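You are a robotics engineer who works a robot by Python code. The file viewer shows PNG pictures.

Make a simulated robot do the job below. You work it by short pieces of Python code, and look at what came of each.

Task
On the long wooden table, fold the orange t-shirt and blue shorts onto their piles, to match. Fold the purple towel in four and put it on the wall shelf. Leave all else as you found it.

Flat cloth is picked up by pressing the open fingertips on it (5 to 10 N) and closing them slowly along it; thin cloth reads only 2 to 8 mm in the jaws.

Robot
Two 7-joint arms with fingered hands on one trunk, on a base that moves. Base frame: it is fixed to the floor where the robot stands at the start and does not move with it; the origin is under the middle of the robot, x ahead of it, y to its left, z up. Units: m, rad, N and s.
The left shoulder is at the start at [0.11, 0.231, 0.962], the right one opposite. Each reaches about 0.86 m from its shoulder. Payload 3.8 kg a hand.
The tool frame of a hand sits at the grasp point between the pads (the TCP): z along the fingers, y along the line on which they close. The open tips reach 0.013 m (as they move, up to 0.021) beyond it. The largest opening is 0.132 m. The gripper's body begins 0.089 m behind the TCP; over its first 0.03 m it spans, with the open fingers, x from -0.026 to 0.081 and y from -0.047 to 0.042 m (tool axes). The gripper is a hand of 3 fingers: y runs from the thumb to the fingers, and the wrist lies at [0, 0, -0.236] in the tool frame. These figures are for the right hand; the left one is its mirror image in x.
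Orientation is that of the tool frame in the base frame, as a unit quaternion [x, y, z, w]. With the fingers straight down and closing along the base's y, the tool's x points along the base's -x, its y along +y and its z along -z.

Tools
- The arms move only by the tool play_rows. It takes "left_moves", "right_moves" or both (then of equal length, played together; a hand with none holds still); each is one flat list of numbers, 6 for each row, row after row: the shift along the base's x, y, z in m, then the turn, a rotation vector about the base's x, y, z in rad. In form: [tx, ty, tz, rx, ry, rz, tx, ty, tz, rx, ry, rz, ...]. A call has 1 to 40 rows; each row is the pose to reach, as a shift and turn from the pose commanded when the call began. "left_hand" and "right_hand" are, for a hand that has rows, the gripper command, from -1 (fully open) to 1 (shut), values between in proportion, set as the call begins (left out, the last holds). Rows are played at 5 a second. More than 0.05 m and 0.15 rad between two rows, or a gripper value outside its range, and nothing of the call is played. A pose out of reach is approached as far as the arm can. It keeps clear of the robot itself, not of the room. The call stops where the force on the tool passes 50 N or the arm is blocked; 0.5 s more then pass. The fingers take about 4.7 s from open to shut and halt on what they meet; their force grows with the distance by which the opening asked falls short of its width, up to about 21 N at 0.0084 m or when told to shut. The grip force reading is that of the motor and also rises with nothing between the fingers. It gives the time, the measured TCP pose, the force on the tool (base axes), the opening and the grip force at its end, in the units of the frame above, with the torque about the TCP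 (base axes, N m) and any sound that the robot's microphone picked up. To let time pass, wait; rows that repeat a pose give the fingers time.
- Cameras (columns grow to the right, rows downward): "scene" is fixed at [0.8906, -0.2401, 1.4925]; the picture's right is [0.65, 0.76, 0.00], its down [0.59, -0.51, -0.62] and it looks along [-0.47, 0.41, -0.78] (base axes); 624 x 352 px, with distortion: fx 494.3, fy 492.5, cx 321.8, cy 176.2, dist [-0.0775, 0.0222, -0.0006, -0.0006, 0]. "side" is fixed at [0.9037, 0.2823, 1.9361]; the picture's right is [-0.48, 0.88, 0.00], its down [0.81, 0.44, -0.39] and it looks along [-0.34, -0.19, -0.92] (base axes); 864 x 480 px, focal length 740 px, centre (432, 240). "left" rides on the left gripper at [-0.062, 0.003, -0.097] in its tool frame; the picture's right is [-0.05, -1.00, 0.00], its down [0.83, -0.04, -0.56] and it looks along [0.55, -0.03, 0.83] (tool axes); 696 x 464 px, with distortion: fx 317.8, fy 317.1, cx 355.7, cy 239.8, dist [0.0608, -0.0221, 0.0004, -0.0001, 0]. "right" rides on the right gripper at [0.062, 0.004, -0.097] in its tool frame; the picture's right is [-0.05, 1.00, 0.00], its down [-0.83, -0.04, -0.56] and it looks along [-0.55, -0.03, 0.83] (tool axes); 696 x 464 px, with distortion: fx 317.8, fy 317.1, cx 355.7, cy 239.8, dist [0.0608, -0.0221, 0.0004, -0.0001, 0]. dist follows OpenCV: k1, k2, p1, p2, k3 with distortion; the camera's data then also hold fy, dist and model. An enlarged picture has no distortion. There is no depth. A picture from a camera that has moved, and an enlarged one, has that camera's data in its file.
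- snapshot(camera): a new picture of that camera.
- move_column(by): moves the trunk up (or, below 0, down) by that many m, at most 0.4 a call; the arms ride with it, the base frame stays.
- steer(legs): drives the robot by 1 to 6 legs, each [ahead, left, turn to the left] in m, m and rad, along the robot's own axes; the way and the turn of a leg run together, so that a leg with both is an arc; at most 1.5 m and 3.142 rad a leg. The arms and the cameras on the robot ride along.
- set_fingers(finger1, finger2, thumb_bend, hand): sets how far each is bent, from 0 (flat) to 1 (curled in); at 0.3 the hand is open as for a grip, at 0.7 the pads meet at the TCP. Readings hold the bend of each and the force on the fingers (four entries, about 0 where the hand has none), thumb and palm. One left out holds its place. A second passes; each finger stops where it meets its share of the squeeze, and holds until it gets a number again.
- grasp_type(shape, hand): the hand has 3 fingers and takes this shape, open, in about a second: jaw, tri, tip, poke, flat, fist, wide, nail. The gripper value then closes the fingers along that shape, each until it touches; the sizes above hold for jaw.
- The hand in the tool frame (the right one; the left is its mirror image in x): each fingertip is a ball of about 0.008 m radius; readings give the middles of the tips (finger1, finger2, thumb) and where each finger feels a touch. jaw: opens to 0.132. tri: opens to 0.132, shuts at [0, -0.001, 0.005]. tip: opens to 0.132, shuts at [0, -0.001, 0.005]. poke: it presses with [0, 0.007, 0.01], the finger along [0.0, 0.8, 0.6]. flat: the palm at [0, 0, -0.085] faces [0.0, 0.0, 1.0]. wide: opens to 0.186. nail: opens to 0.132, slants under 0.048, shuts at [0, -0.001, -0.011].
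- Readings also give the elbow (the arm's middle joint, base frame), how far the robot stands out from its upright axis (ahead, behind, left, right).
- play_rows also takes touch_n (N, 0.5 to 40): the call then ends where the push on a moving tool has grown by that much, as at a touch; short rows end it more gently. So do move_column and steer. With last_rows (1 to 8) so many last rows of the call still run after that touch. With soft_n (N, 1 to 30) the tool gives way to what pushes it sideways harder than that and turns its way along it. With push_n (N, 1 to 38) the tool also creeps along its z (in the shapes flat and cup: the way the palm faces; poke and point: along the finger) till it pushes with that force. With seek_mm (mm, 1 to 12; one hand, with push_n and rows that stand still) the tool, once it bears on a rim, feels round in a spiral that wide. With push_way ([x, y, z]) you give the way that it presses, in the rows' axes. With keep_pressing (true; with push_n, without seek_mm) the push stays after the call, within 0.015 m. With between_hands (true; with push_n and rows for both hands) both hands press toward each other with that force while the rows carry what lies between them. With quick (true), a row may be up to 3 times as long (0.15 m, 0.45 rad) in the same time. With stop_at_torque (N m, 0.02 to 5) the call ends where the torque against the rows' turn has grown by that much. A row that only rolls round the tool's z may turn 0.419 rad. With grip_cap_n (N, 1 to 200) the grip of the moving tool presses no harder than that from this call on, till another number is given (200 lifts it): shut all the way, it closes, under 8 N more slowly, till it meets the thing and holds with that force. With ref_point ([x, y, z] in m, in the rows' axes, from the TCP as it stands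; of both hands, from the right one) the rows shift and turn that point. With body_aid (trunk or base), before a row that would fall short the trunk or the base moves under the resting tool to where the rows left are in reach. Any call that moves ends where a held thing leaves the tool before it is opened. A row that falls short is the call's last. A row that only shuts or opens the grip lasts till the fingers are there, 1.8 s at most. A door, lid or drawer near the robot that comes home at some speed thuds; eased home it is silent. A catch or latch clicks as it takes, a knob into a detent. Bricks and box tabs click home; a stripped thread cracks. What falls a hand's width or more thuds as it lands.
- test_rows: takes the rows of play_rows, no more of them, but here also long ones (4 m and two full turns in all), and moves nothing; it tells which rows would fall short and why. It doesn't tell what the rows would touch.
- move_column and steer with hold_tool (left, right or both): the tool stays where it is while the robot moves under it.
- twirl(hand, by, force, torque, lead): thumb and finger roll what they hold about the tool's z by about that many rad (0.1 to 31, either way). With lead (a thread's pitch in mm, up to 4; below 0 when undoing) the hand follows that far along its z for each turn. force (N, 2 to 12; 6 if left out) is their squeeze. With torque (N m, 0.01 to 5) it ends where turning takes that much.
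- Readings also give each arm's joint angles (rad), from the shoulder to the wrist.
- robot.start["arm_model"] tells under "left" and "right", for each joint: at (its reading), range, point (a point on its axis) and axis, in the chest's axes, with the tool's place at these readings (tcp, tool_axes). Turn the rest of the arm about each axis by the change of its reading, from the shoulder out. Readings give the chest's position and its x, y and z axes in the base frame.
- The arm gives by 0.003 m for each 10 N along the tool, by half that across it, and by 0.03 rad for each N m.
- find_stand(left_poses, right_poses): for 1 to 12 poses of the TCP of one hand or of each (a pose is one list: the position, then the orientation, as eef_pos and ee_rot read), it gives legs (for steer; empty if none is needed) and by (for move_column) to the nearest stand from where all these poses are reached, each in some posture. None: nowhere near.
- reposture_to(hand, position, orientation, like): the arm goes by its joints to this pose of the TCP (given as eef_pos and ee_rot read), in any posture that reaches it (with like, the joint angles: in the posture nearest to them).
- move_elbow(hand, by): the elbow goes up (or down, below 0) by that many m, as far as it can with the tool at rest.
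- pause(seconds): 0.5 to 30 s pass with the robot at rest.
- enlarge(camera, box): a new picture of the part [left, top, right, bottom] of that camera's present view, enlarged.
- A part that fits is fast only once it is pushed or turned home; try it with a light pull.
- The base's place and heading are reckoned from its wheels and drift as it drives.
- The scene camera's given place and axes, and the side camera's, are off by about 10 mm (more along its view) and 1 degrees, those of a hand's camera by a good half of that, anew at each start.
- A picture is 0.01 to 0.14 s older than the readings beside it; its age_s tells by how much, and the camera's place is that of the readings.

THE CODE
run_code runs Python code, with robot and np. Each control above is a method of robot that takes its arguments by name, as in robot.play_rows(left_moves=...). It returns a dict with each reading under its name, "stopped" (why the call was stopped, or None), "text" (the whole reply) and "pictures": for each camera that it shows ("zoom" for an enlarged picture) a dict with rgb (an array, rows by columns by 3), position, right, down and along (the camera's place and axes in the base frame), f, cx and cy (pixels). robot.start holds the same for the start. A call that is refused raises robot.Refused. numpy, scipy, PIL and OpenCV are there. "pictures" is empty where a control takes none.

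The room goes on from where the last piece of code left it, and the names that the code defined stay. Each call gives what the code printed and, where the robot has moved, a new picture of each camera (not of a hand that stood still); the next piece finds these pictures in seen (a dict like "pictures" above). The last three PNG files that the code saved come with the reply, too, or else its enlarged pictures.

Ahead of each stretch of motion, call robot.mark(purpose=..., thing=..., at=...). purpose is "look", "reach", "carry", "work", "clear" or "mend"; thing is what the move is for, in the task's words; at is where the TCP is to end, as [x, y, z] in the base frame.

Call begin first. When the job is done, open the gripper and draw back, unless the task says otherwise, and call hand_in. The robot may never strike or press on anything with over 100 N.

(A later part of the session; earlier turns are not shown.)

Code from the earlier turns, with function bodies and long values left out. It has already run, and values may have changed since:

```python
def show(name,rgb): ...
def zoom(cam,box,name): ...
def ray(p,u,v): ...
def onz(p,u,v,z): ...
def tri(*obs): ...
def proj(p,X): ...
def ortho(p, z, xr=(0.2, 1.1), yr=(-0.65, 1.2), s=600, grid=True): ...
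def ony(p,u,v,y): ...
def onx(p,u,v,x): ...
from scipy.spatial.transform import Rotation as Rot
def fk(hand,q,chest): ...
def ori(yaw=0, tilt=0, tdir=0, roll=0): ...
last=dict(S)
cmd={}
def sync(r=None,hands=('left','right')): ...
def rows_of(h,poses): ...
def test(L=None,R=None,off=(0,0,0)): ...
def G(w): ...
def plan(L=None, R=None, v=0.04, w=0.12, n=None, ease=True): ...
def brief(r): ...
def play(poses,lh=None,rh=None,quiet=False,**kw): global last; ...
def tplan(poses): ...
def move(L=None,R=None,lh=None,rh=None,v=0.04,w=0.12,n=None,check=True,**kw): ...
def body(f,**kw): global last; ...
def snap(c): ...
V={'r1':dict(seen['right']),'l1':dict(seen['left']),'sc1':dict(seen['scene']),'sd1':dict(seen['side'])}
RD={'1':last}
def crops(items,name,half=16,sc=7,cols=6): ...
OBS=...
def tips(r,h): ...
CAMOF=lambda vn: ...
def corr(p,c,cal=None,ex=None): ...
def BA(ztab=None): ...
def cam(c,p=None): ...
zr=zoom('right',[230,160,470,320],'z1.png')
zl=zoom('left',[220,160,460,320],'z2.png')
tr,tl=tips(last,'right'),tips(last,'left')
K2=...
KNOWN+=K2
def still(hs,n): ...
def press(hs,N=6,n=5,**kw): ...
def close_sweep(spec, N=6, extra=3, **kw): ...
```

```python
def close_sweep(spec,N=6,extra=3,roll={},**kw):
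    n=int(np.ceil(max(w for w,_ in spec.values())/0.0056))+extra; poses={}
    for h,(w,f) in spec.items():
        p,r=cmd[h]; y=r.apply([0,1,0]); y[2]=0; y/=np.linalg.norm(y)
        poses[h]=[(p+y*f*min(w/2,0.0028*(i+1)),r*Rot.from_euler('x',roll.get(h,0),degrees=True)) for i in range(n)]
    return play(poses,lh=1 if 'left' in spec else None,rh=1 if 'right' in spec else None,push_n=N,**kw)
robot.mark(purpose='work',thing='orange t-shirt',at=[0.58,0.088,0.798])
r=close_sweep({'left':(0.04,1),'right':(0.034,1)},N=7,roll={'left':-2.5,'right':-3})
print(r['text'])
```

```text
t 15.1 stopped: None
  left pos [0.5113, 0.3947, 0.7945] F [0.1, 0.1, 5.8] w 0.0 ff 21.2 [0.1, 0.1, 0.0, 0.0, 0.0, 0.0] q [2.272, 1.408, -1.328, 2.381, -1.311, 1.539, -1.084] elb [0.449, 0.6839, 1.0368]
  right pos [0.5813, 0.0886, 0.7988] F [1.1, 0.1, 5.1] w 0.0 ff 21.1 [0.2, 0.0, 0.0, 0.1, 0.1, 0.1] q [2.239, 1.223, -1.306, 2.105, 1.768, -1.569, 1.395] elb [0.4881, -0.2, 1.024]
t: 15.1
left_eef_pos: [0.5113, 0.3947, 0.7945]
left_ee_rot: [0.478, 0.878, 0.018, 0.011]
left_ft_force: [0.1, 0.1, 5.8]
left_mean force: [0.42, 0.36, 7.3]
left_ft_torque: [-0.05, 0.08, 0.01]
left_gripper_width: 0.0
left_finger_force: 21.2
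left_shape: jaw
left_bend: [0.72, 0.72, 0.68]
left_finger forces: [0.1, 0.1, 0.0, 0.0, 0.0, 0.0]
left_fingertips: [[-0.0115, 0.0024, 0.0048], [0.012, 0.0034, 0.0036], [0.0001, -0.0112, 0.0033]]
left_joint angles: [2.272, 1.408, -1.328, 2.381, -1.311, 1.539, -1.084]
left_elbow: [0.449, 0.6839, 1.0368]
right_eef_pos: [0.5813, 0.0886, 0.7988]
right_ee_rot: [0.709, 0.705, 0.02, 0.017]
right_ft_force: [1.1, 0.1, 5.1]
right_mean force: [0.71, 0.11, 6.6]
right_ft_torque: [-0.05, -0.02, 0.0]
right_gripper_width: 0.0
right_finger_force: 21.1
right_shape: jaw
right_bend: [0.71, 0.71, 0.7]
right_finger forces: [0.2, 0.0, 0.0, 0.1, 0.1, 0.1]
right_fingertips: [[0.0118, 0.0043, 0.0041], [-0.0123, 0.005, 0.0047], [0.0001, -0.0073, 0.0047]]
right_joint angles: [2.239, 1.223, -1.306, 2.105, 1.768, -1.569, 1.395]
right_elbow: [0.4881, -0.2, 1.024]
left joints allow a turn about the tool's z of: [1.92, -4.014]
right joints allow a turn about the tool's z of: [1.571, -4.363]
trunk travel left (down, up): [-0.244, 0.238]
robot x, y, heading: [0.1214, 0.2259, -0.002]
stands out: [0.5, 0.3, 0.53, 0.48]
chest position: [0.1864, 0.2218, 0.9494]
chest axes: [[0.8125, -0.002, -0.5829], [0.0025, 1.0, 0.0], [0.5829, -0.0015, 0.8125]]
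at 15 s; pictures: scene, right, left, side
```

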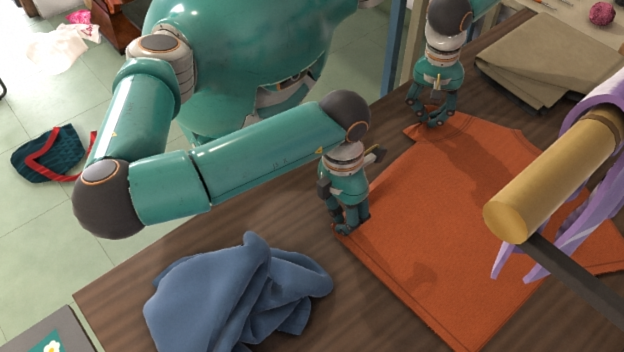

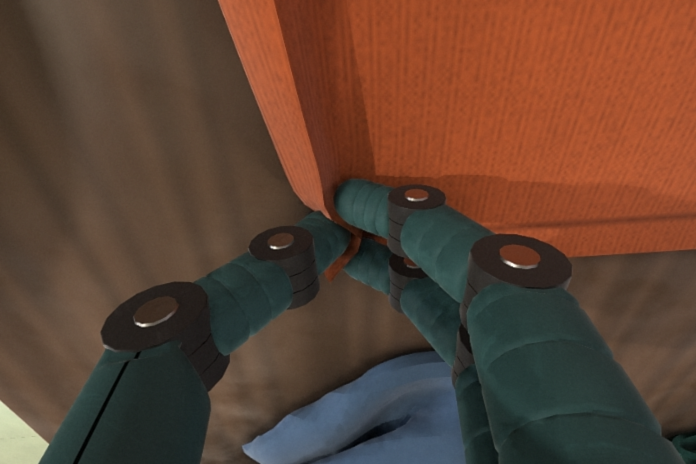

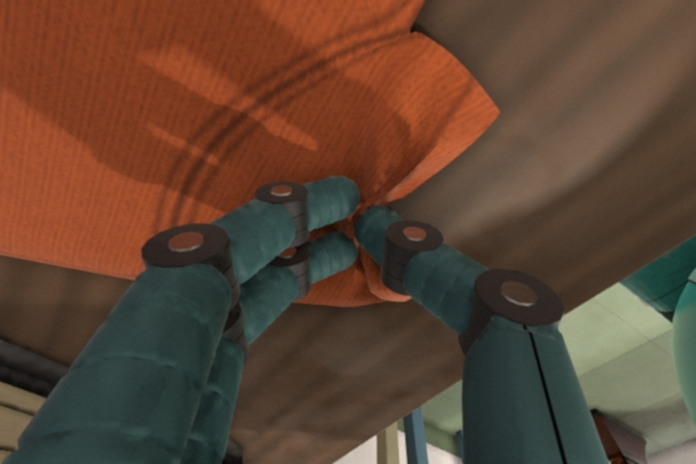

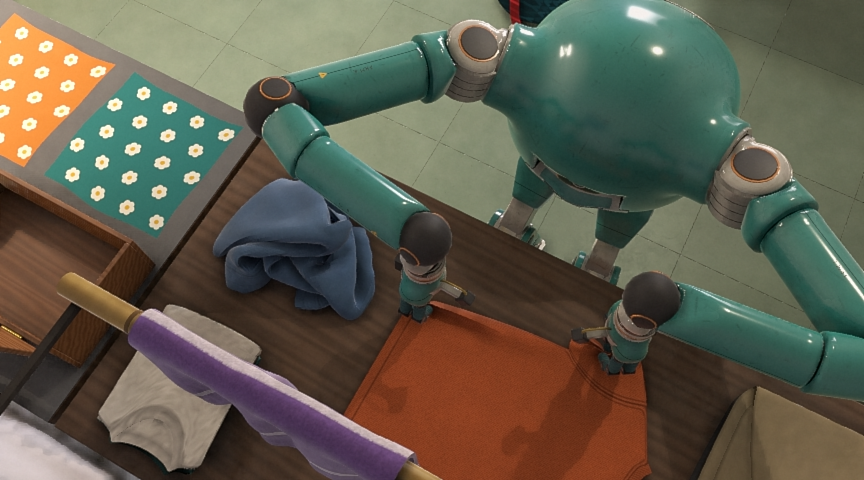

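```python
zr=zoom('right',[250,130,460,310],'z1.png'); zl=zoom('left',[260,130,480,320],'z2.png'); z=zoom('scene',[380,70,480,160],'z3.png')
```

```text
at 15 s; pictures: z1.png, z2.png, z3.png
```

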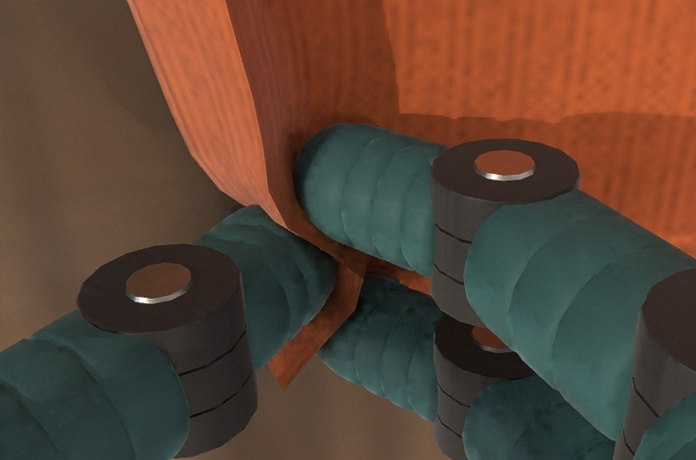

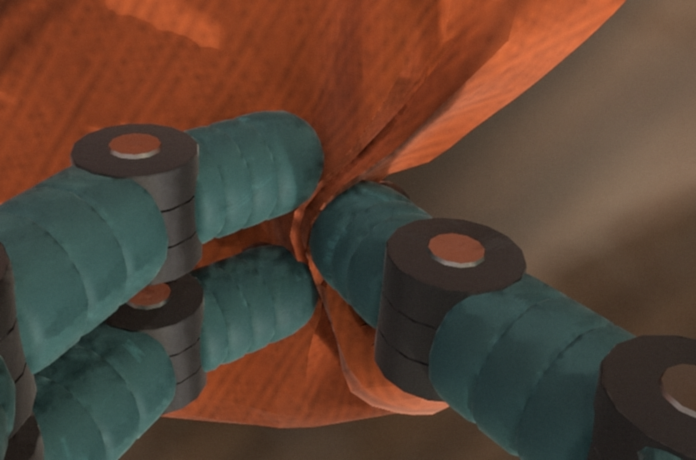

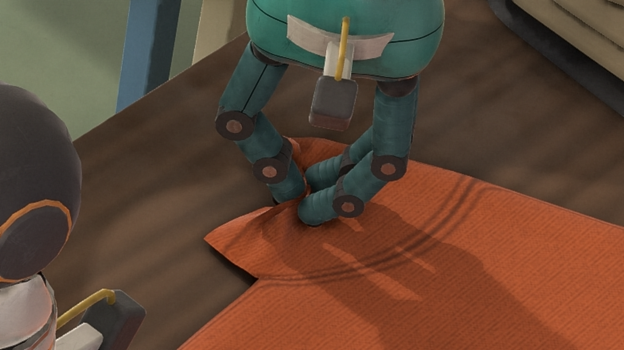

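```python
robot.mark(purpose='work',thing='orange t-shirt',at=[0.716,0.396,0.808])
r=move(L=[((0.541,0.395,0.857),ori(-72)),((0.6135,0.396,0.886),ori(-90))],R=[((0.590,0.088,0.822),ori(-90,0)),((0.614,0.088,0.833),ori(-90,-8))],v=0.018,w=0.08)
```

```text
t 17.8 stopped: None
  left pos [0.6132, 0.3974, 0.8837] F [-0.3, -0.6, -0.4] w 0.0 ff 21.1 [0.0, 0.1, 0.1, 0.0, 0.0, 0.0] q [2.335, 1.279, -1.222, 1.866, -1.22, 1.782, -1.974] elb [0.474, 0.651, 1.0489]
  right pos [0.6136, 0.0877, 0.83] F [-0.1, 0.7, -0.5] w 0.0 ff 21.0 [0.0, 0.0, 0.0, 0.0, 0.0, 0.0] q [2.265, 1.124, -1.288, 1.768, 1.941, -1.733, 1.182] elb [0.5049, -0.172, 1.026]
at 18 s; pictures: scene, right, left, side
```

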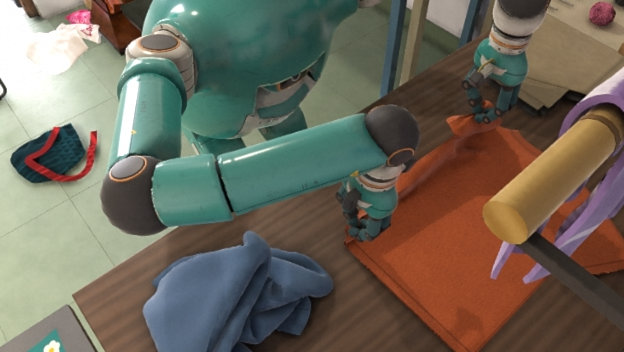

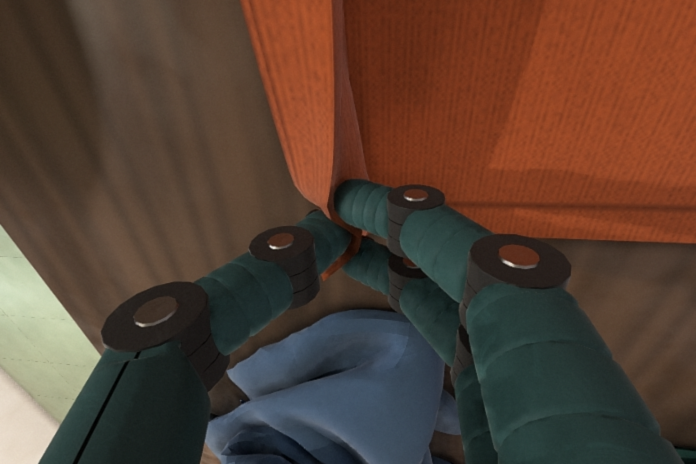

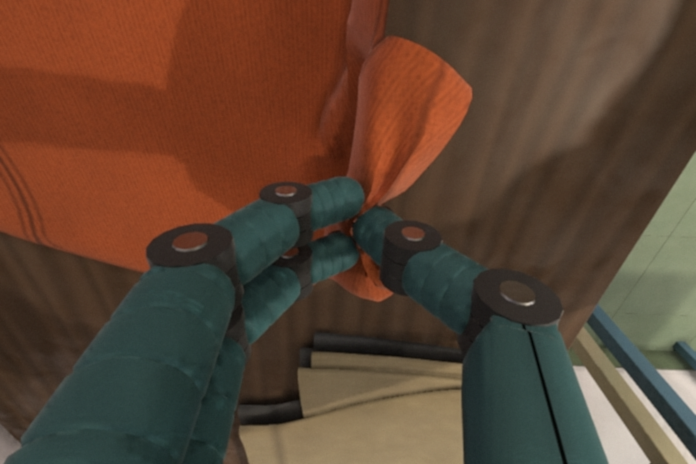

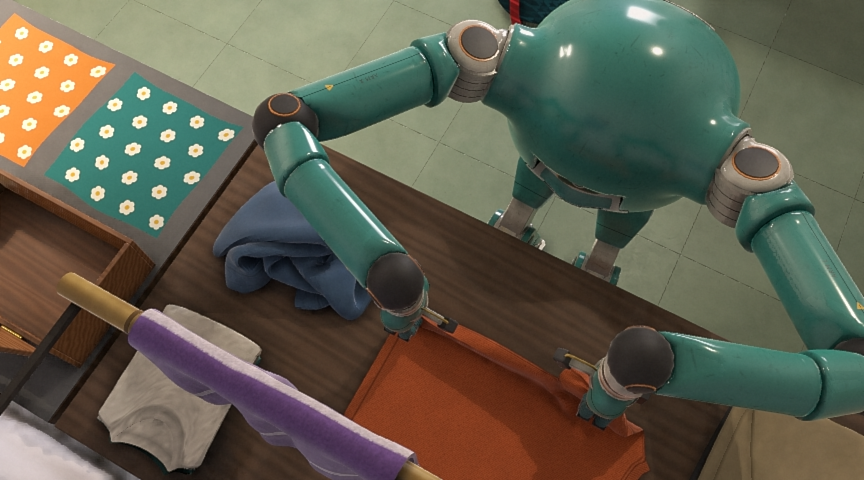

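```python
r=move(L=[((0.686,0.397,0.864),ori(-108,-3)),((0.719,0.398,0.813),ori(-122,-6))],R=[((0.640,0.088,0.828),ori(-90,-18)),((0.654,0.088,0.813),ori(-90,-26))],v=0.016,w=0.07)
show('o1.png',ortho(cam('scene',snap('scene')),0.79,xr=(0.45,1.0),yr=(0.0,0.6),s=1200))
show('o2.png',ortho(cam('side',snap('side')),0.79,xr=(0.45,1.0),yr=(0.0,0.6),s=1200))
```

```text
t 20.5 stopped: None
  left pos [0.7184, 0.3991, 0.811] F [0.1, -0.9, 0.0] w 0.0 ff 21.1 [0.0, 0.0, 0.1, 0.0, 0.0, 0.1] q [2.199, 1.042, -1.285, 1.363, -1.367, 1.765, -2.857] elb [0.5219, 0.596, 1.0058]
  right pos [0.6535, 0.0878, 0.8104] F [0.2, 0.9, -0.6] w 0.0 ff 20.9 [0.0, 0.0, 0.1, 0.0, 0.0, 0.0] q [2.253, 0.916, -1.417, 1.255, 2.091, -1.894, 0.895] elb [0.5361, -0.1141, 1.0091]
at 21 s; pictures: scene, right, left, side, o1.png, o2.png
```

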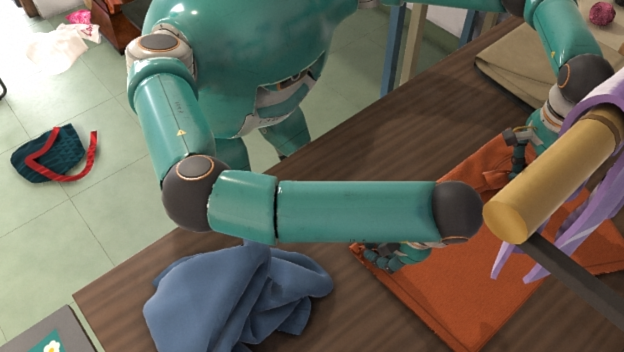

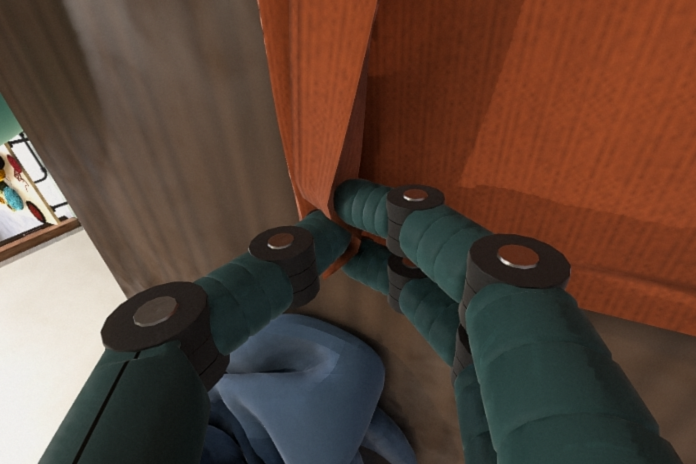

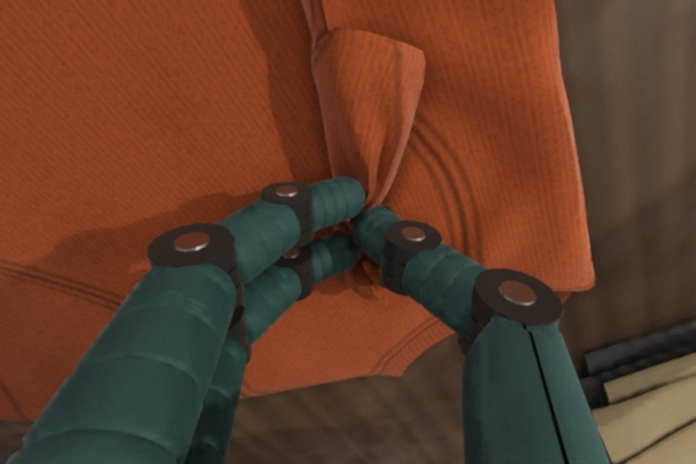

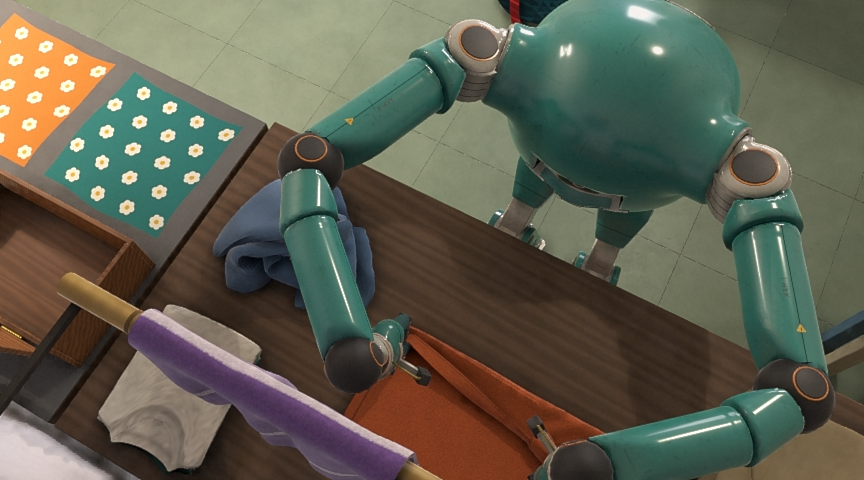

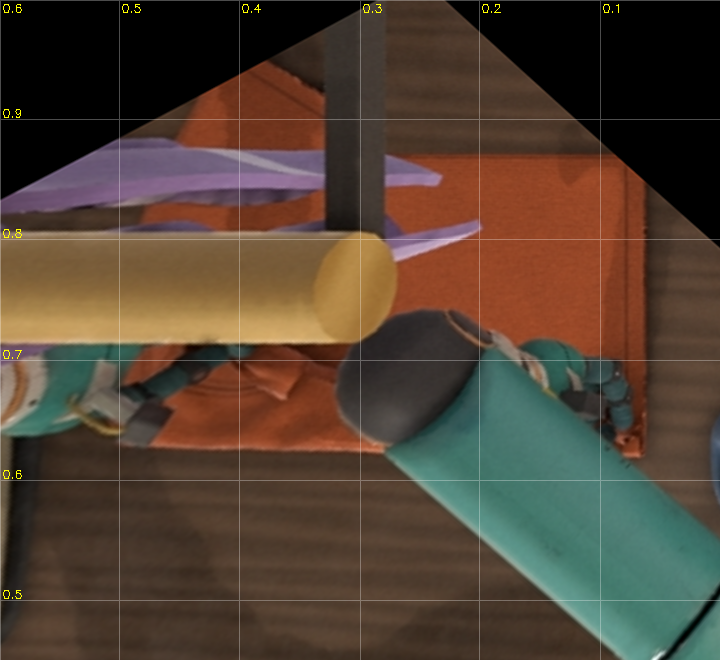

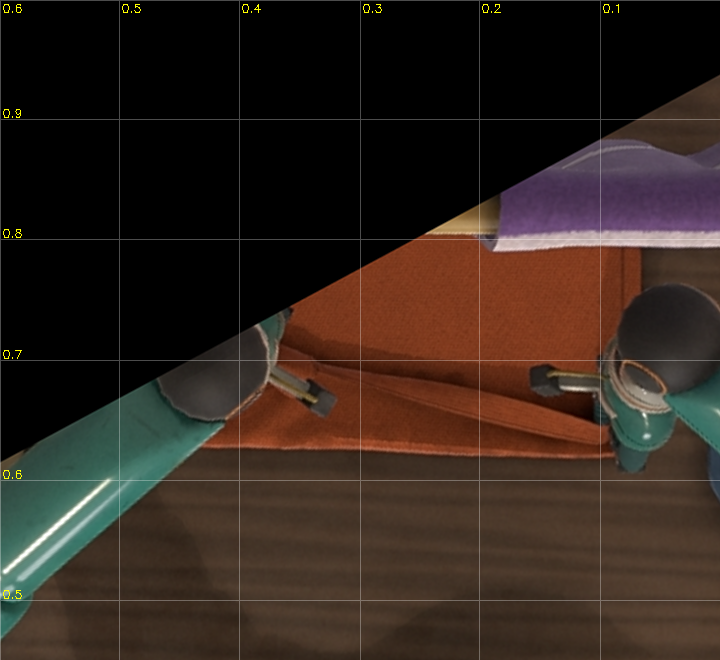

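```python
def open_sweep(spec,dz=0.0,extra=1,**kw):
    n=int(np.ceil(max(w for w,_ in spec.values())/0.0056))+extra; poses={}
    for h,(w,f) in spec.items():
        p,r=cmd[h]; y=r.apply([0,1,0]); y[2]=0; y/=np.linalg.norm(y)
        poses[h]=[(p+y*f*min(w/2,0.0028*(i+1))+[0,0,dz*(i+1)/n],r) for i in range(n)]
    t=tplan(poses)
    if 'every row is in reach' not in t: raise RuntimeError(t)
    return play(poses,lh=G(spec['left'][0]) if 'left' in spec else None,rh=G(spec['right'][0]) if 'right' in spec else None,**kw)
robot.mark(purpose='clear',thing='orange t-shirt',at=[0.745,0.383,0.82])
r=open_sweep({'left':(0.062,1),'right':(0.055,1)},dz=0.008)
```

```text
t 24.4 stopped: None
  left pos [0.7447, 0.3826, 0.8187] F [0.4, 0.2, -0.1] w 0.0619 ff 0.1 [0.1, 0.1, 0.0, 0.0, 0.1, 0.0] q [2.231, 0.935, -1.293, 1.185, -1.389, 1.787, -2.925] elb [0.5348, 0.5629, 1.0091]
  right pos [0.6806, 0.0875, 0.8175] F [0.4, 0.4, -0.5] w 0.0558 ff 0.1 [0.0, 0.0, 0.0, 0.0, 0.1, 0.0] q [2.302, 0.836, -1.492, 1.061, 2.1, -1.929, 0.778] elb [0.5419, -0.0872, 1.0169]
at 24 s; pictures: scene, right, left, side
```

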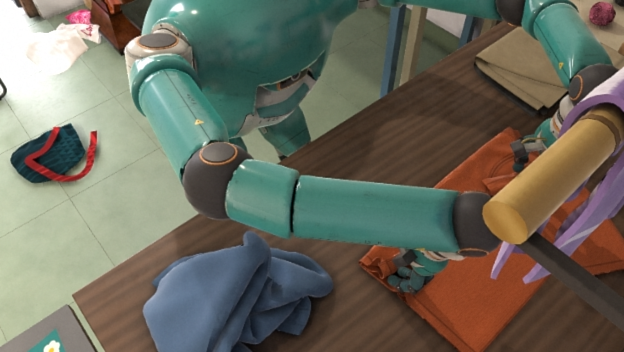

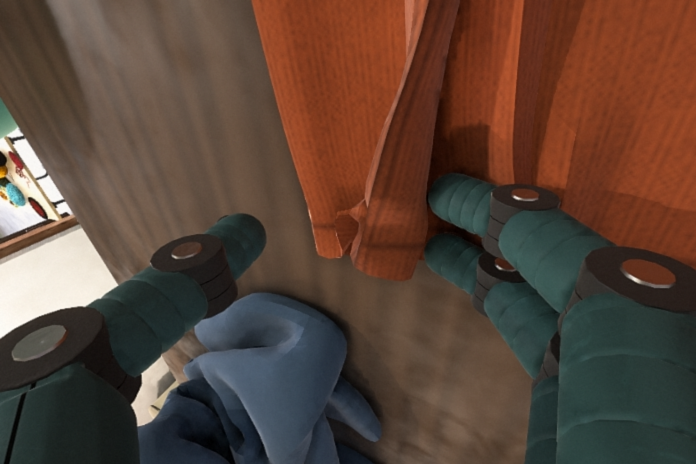

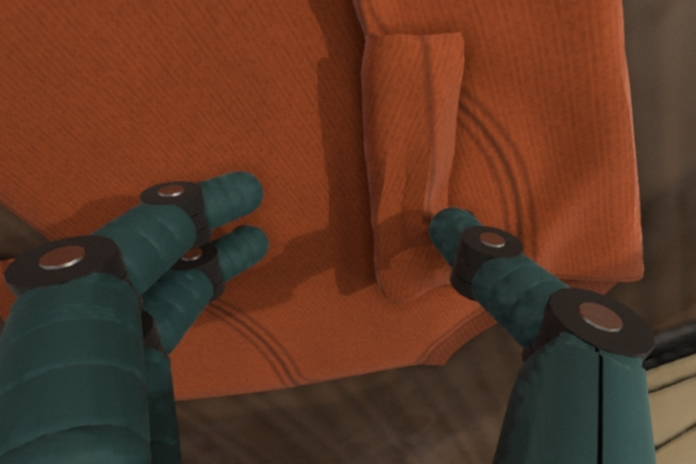

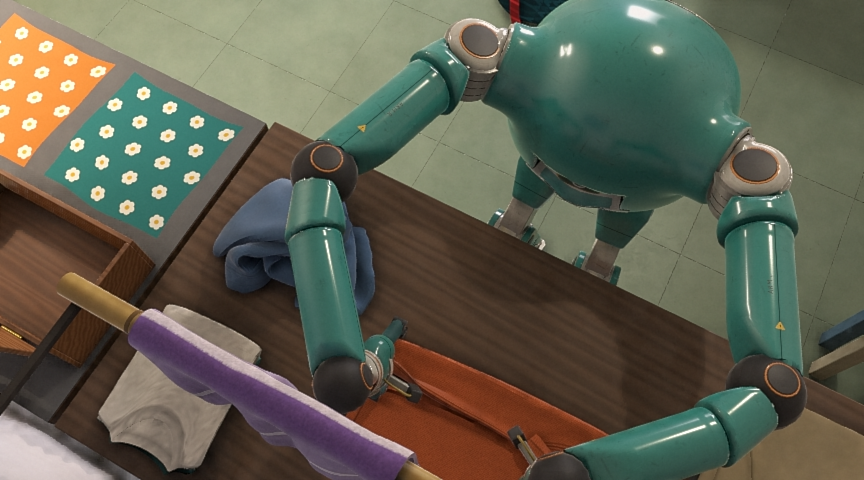

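```python
show('o1.png',ortho(cam('right'),0.79,xr=(0.55,0.9),yr=(0.0,0.25),s=2400))
show('o2.png',ortho(cam('left'),0.79,xr=(0.55,0.95),yr=(0.25,0.6),s=1800))
z=zoom('side',[340,300,640,480],'z1.png')
print(tips(last,'right'),tips(last,'left'))
```

```text
[[0.70999404 0.09977482 0.7964133 ]
 [0.70975082 0.07567433 0.79692033]
 [0.64564711 0.08780216 0.83047937]] [[0.77092345 0.35249798 0.81122078]
 [0.78309601 0.37214947 0.80896078]
 [0.70944848 0.40379261 0.81791022]]
at 24 s; pictures: o1.png, o2.png, z1.png
```

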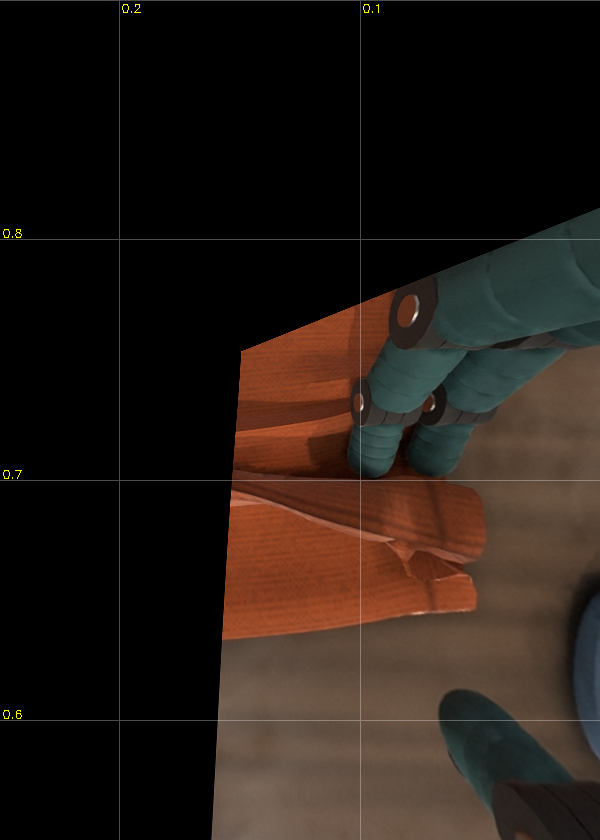

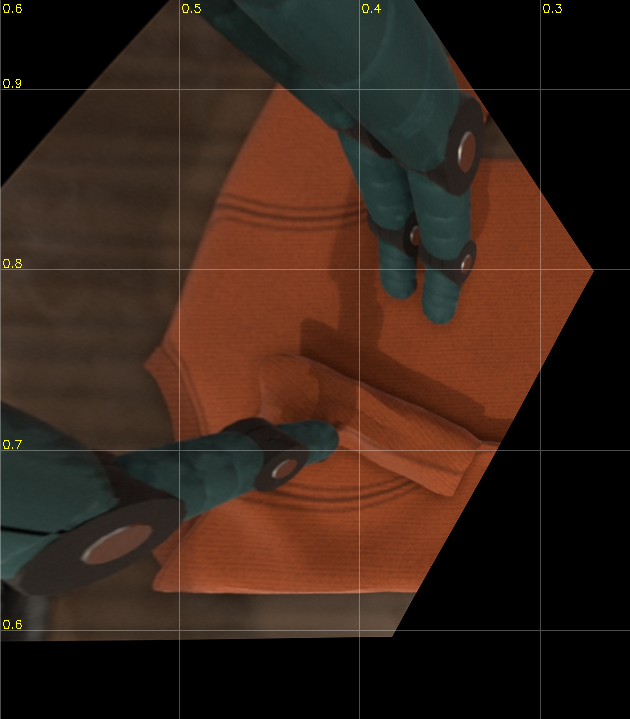

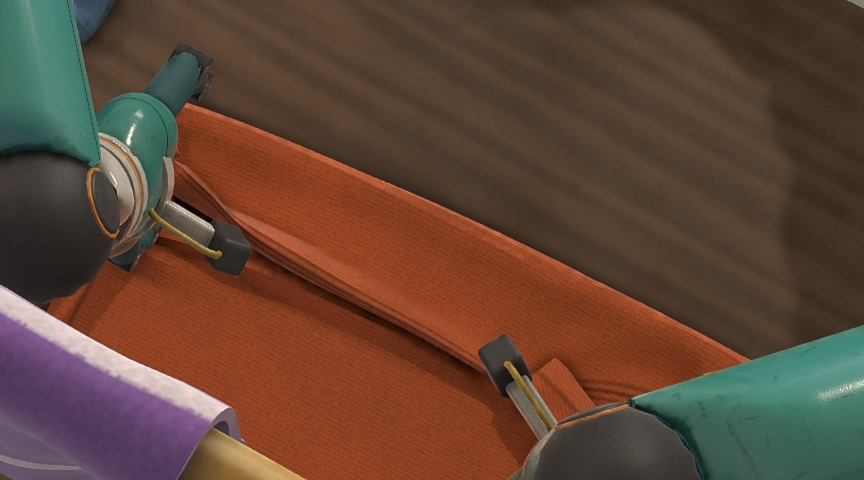

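```python
z=zoom('scene',[340,200,520,352],'z1.png'); z=zoom('right',[260,60,560,300],'z2.png'); z=zoom('left',[300,0,660,320],'z3.png')
```

```text
at 24 s; pictures: z1.png, z2.png, z3.png
```

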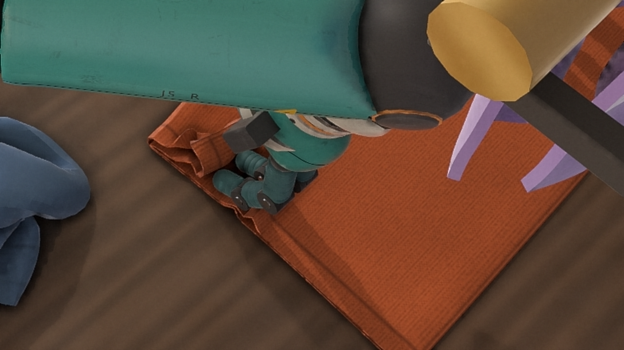

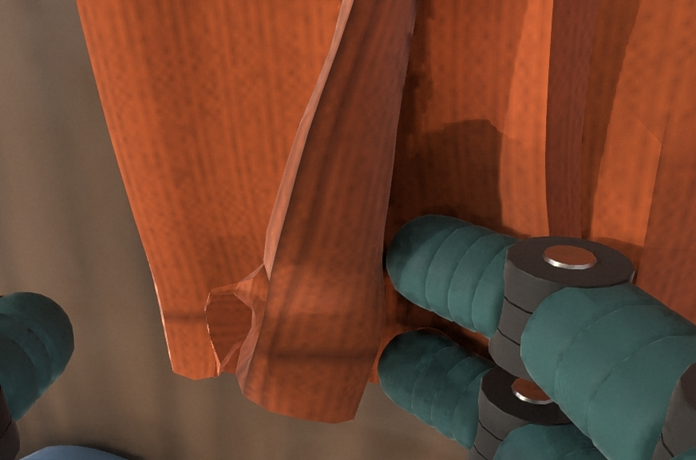

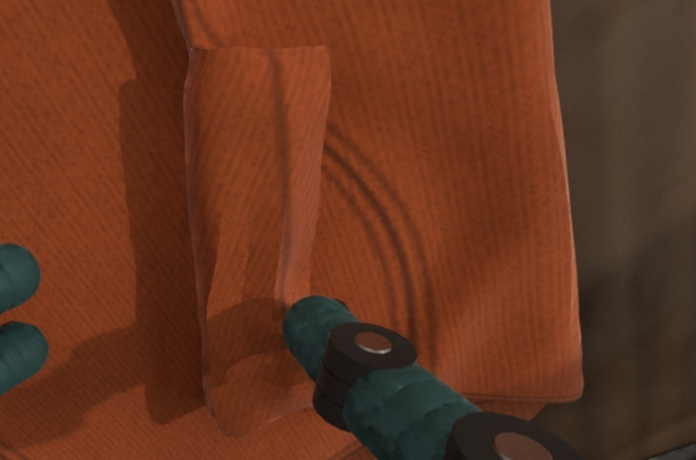

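```python
def tcp_for(h,idx,X,r,tipsT=None):
    t=np.array((tipsT or last[h+'_fingertips']))[idx]
    if t.ndim>1: t=t.mean(0)
    return (np.array(X,float)-r.apply(t),r)
robot.mark(purpose='mend',thing='orange t-shirt',at=[0.80,0.345,0.82])
pr,rr=cmd['right']
Lw=[tcp_for('left',2,(0.722,0.396,0.810),ori(-117,6,-33)),tcp_for('left',2,(0.772,0.366,0.807),ori(-112,16,-20))]
Rw=[(pr+[-0.006,0,-0.002],rr),(pr+[-0.024,0,-0.002],rr)]
r=move(L=Lw,R=Rw,v=0.009,w=0.06)
z=zoom('scene',[340,200,520,352],'z1.png')
```

```text
t 27.4 stopped: None
  left pos [0.8075, 0.3532, 0.8203] F [0.2, -0.1, 0.0] w 0.0619 ff 0.1 [0.0, 0.0, 0.1, 0.1, 0.1, 0.0] q [2.197, 0.976, -1.26, 1.321, -1.6, 1.47, -2.676] elb [0.5309, 0.577, 1.003]
  right pos [0.6576, 0.0873, 0.8164] F [0.2, 0.1, -0.7] w 0.0558 ff 0.2 [0.0, 0.1, 0.0, 0.0, 0.1, 0.1] q [2.292, 0.904, -1.473, 1.22, 2.121, -1.892, 0.867] elb [0.5362, -0.1078, 1.0189]
at 27 s; pictures: scene, right, left, side, z1.png
```

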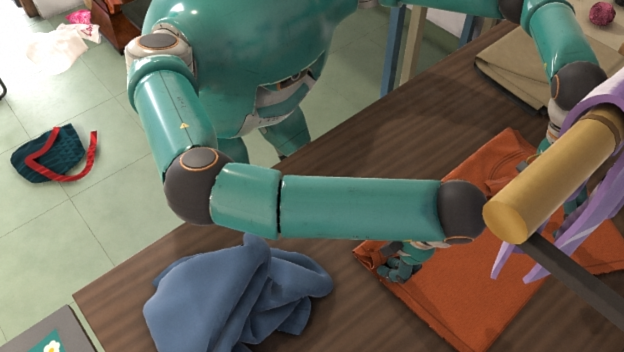

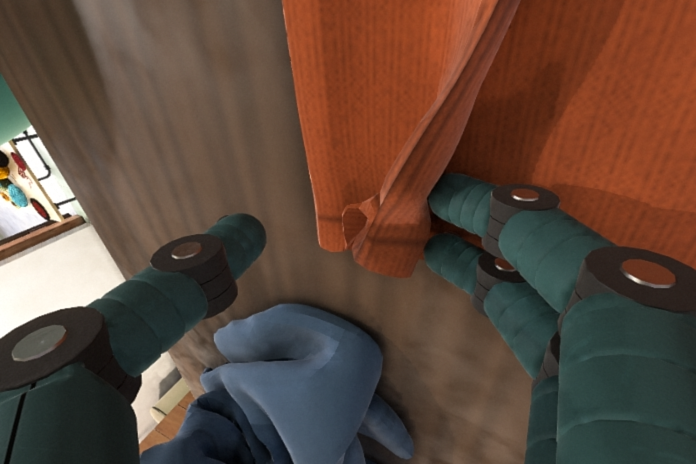

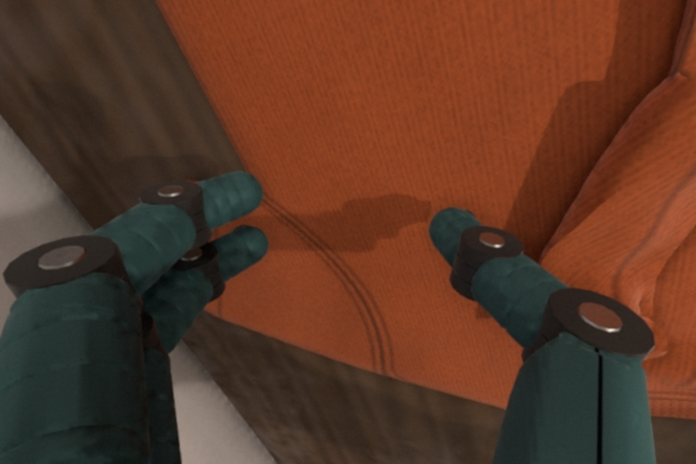

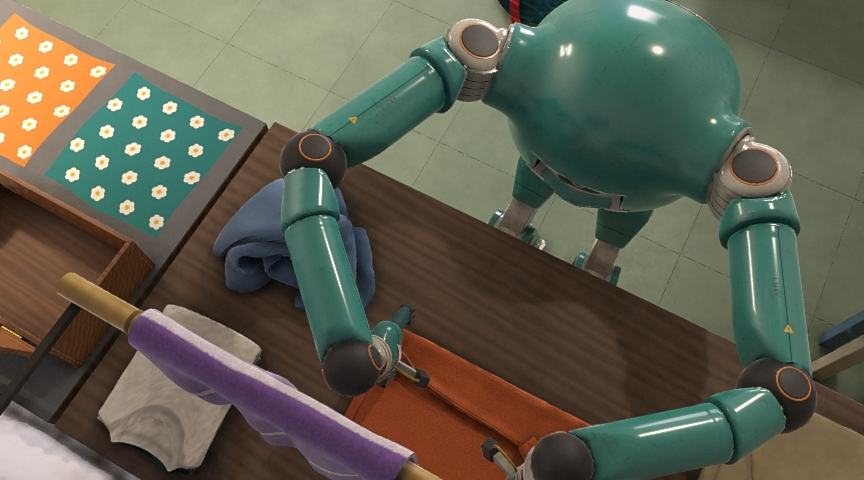

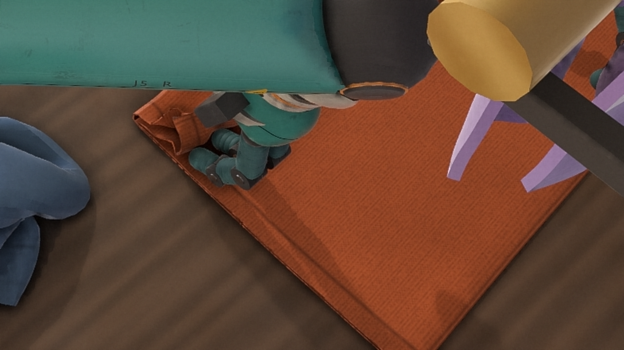

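```python
z=zoom('left',[480,40,696,420],'z1.png'); z=zoom('side',[380,320,600,480],'z2.png'); z=zoom('scene',[440,110,560,220],'z3.png')
```

```text
at 27 s; pictures: z1.png, z2.png, z3.png
```

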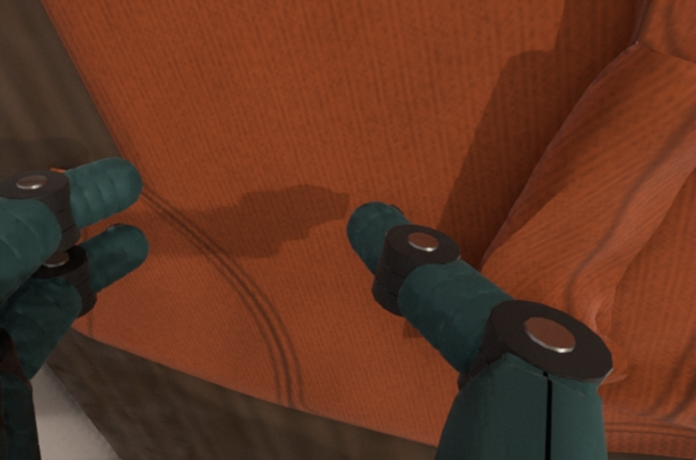

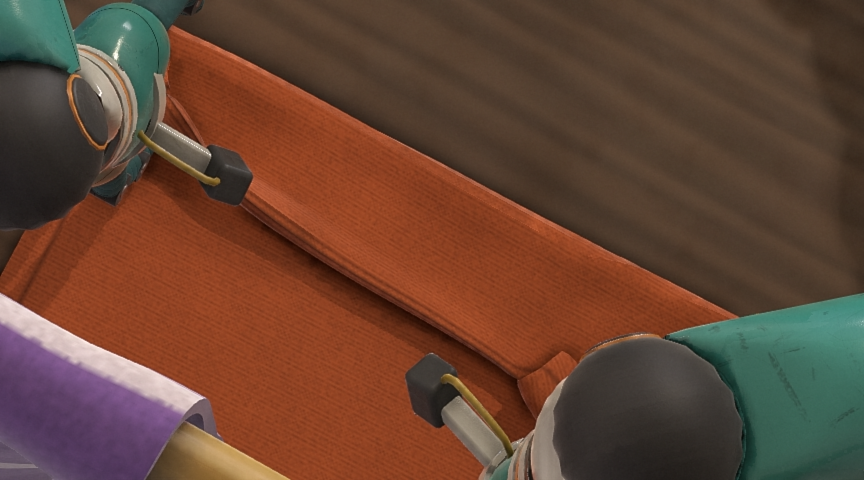

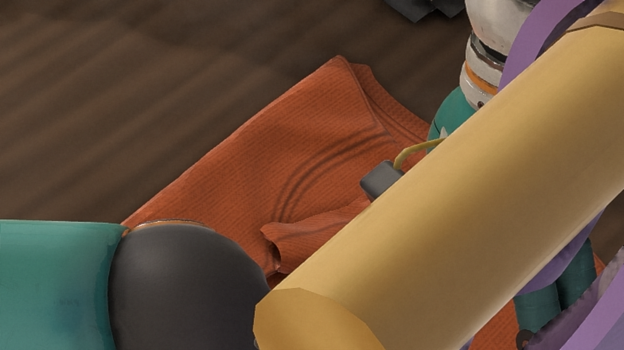

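```python
zs=zoom('scene',[470,150,530,210],'z1.png'); zd=zoom('side',[520,410,590,470],'z2.png'); zl=zoom('left',[560,40,696,200],'z3.png')
```

```text
at 27 s; pictures: z1.png, z2.png, z3.png
```

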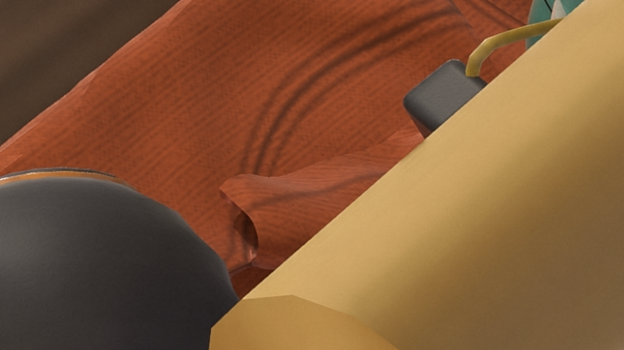

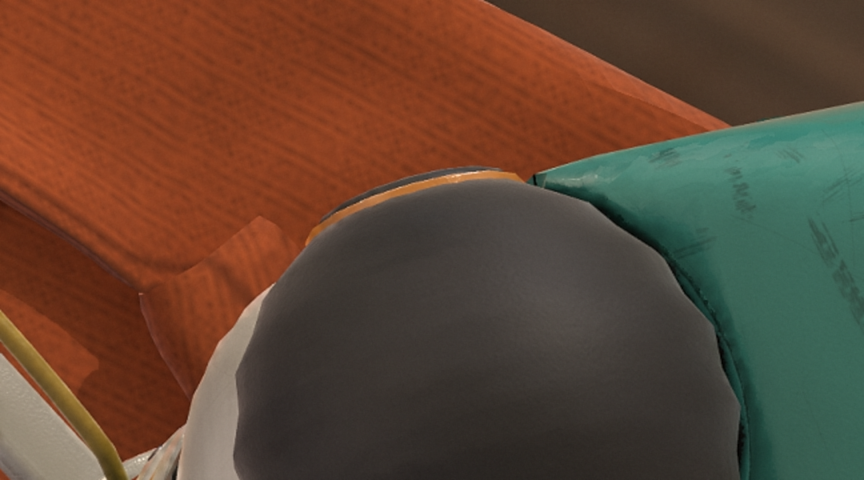

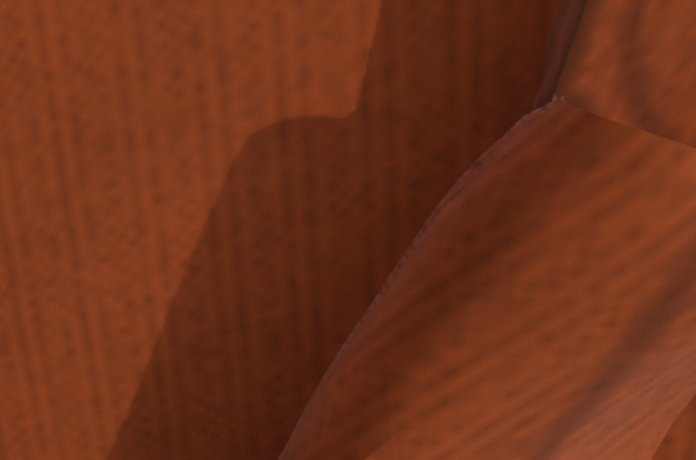

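```python
print('E',tri((cam('scene',zs),219,189),(cam('side',zd),260,215)))
print('armpit',tri((cam('scene',zs),250,263),(cam('side',zd),140,293)),tri((cam('left',zl),557,98),(cam('side',zd),140,293)),tri((cam('left',zl),557,98),(cam('scene',zs),250,263)))
zh=zoom('scene',[350,220,430,300],'z1.png'); zr=zoom('right',[300,150,460,300],'z2.png')
```

```text
E (array([0.6868, 0.3389, 0.7994]), [0.0004, 0.0004])
armpit (array([0.7099, 0.3253, 0.7964]), [0.0003, 0.0003]) (array([0.7152, 0.3254, 0.8237]), [0.0015, 0.0015]) (array([0.7047, 0.3346, 0.7872]), [0.0032, 0.0032])
at 27 s; pictures: z1.png, z2.png
```

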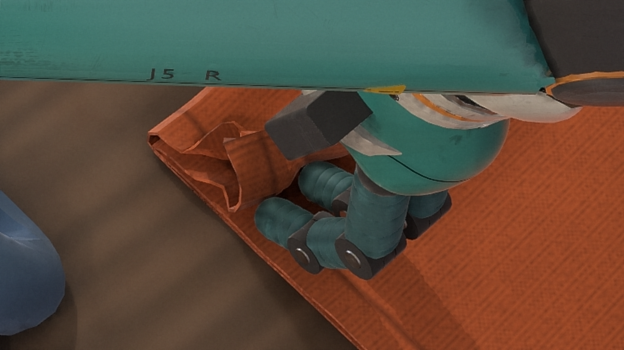

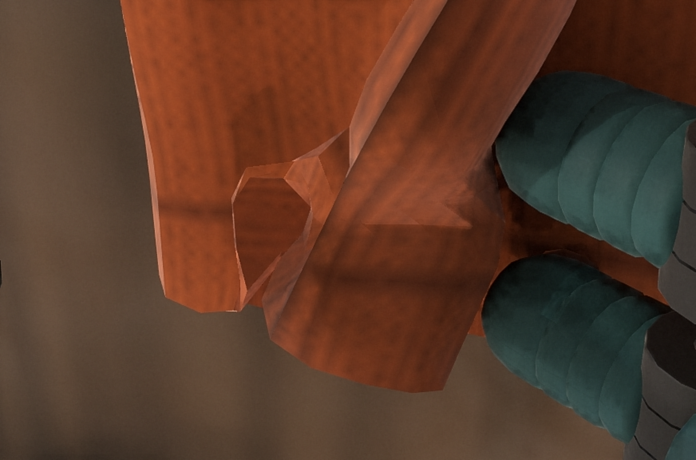

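```python
robot.mark(purpose='mend',thing='orange t-shirt',at=[0.73,0.38,0.815])
Lw=[tcp_for('left',2,(0.755,0.37,0.824),ori(-114,24,-20)),tcp_for('left',2,(0.70,0.39,0.822),ori(-116,22,-25)),tcp_for('left',2,(0.688,0.394,0.799),ori(-118,20,-30))]
Rw=[tcp_for('right',[0,1],(0.692,0.088,0.804),ori(-90,-22)),tcp_for('right',[0,1],(0.715,0.09,0.815),ori(-90,-8)),tcp_for('right',2,(0.640,0.098,0.812),ori(-90,14))]
r=move(L=Lw,R=Rw,v=0.016,w=0.09)
z=zoom('scene',[340,200,520,352],'z1.png')
```

```text
t 30.3 stopped: None
  left pos [0.7204, 0.3785, 0.8152] F [0.2, 0.1, -0.2] w 0.0619 ff 0.2 [0.1, 0.0, 0.0, 0.0, 0.1, 0.1] q [2.128, 1.278, -1.227, 1.827, -1.566, 1.363, -2.562] elb [0.4791, 0.661, 1.005]
  right pos [0.6748, 0.097, 0.8218] F [0.1, 0.1, 0.1] w 0.0558 ff 0.1 [0.0, 0.0, 0.1, 0.0, 0.0, 0.1] q [2.393, 1.155, -1.48, 1.894, 1.639, -1.463, 1.257] elb [0.496, -0.174, 1.0532]
at 30 s; pictures: scene, right, left, side, z1.png
```

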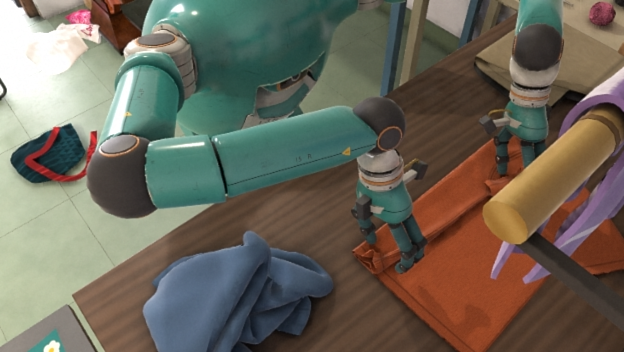

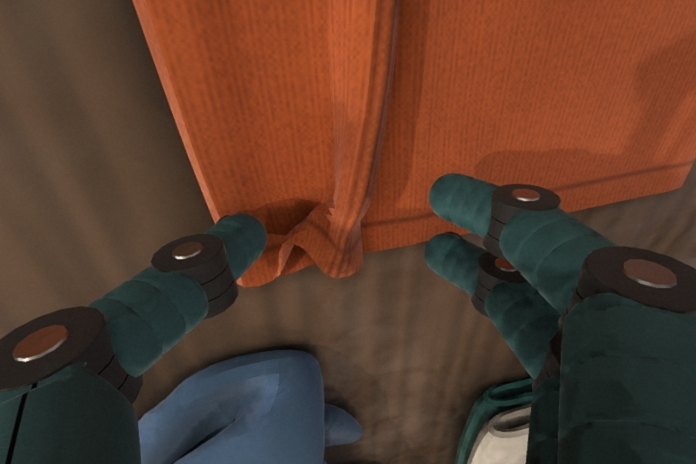

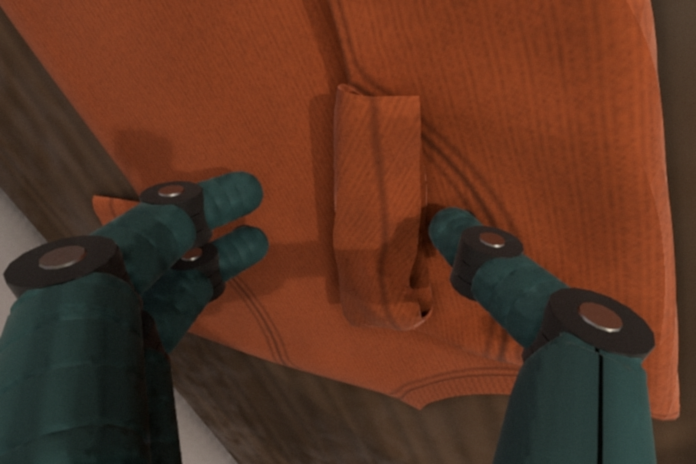

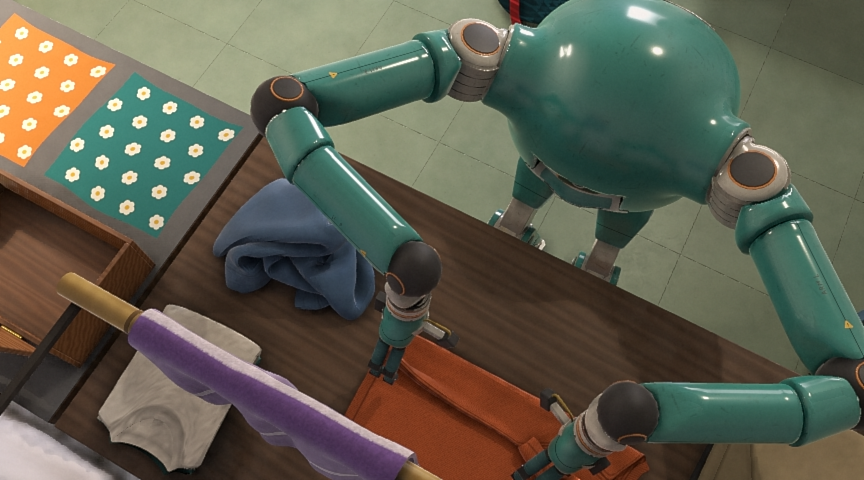

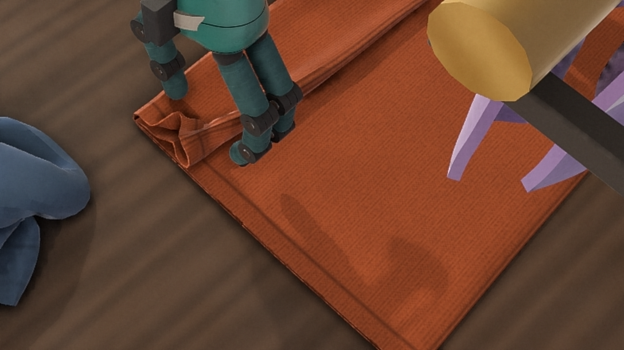

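```python
robot.mark(purpose='mend',thing='orange t-shirt',at=[0.80,0.33,0.815])
Lw=[tcp_for('left',2,(0.700,0.387,0.797),ori(-118,20,-30)),tcp_for('left',2,(0.735,0.366,0.7975),ori(-117,20,-28)),tcp_for('left',2,(0.775,0.342,0.799),ori(-114,20,-25))]
Rw=[tcp_for('right',2,(0.645,0.09,0.8025),ori(-90,16)),tcp_for('right',2,(0.675,0.088,0.802),ori(-90,16)),tcp_for('right',2,(0.712,0.088,0.802),ori(-90,16))]
r=move(L=Lw,R=Rw,v=0.009,w=0.09)
z=zoom('scene',[340,200,520,352],'z1.png')
```

```text
t 33.8 stopped: None
  left pos [0.8093, 0.3289, 0.8147] F [0.2, -0.2, -0.1] w 0.0623 ff 0.1 [0.1, 0.0, 0.0, 0.0, 0.1, 0.1] q [2.182, 0.974, -1.258, 1.382, -1.628, 1.381, -2.642] elb [0.5311, 0.5779, 0.9968]
  right pos [0.746, 0.0863, 0.8128] F [0.2, 0.2, 0.2] w 0.0558 ff 0.1 [0.0, 0.0, 0.1, 0.0, 0.0, 0.0] q [2.36, 1.086, -1.517, 1.642, 1.595, -1.401, 1.077] elb [0.5092, -0.1569, 1.043]
at 34 s; pictures: scene, right, left, side, z1.png
```

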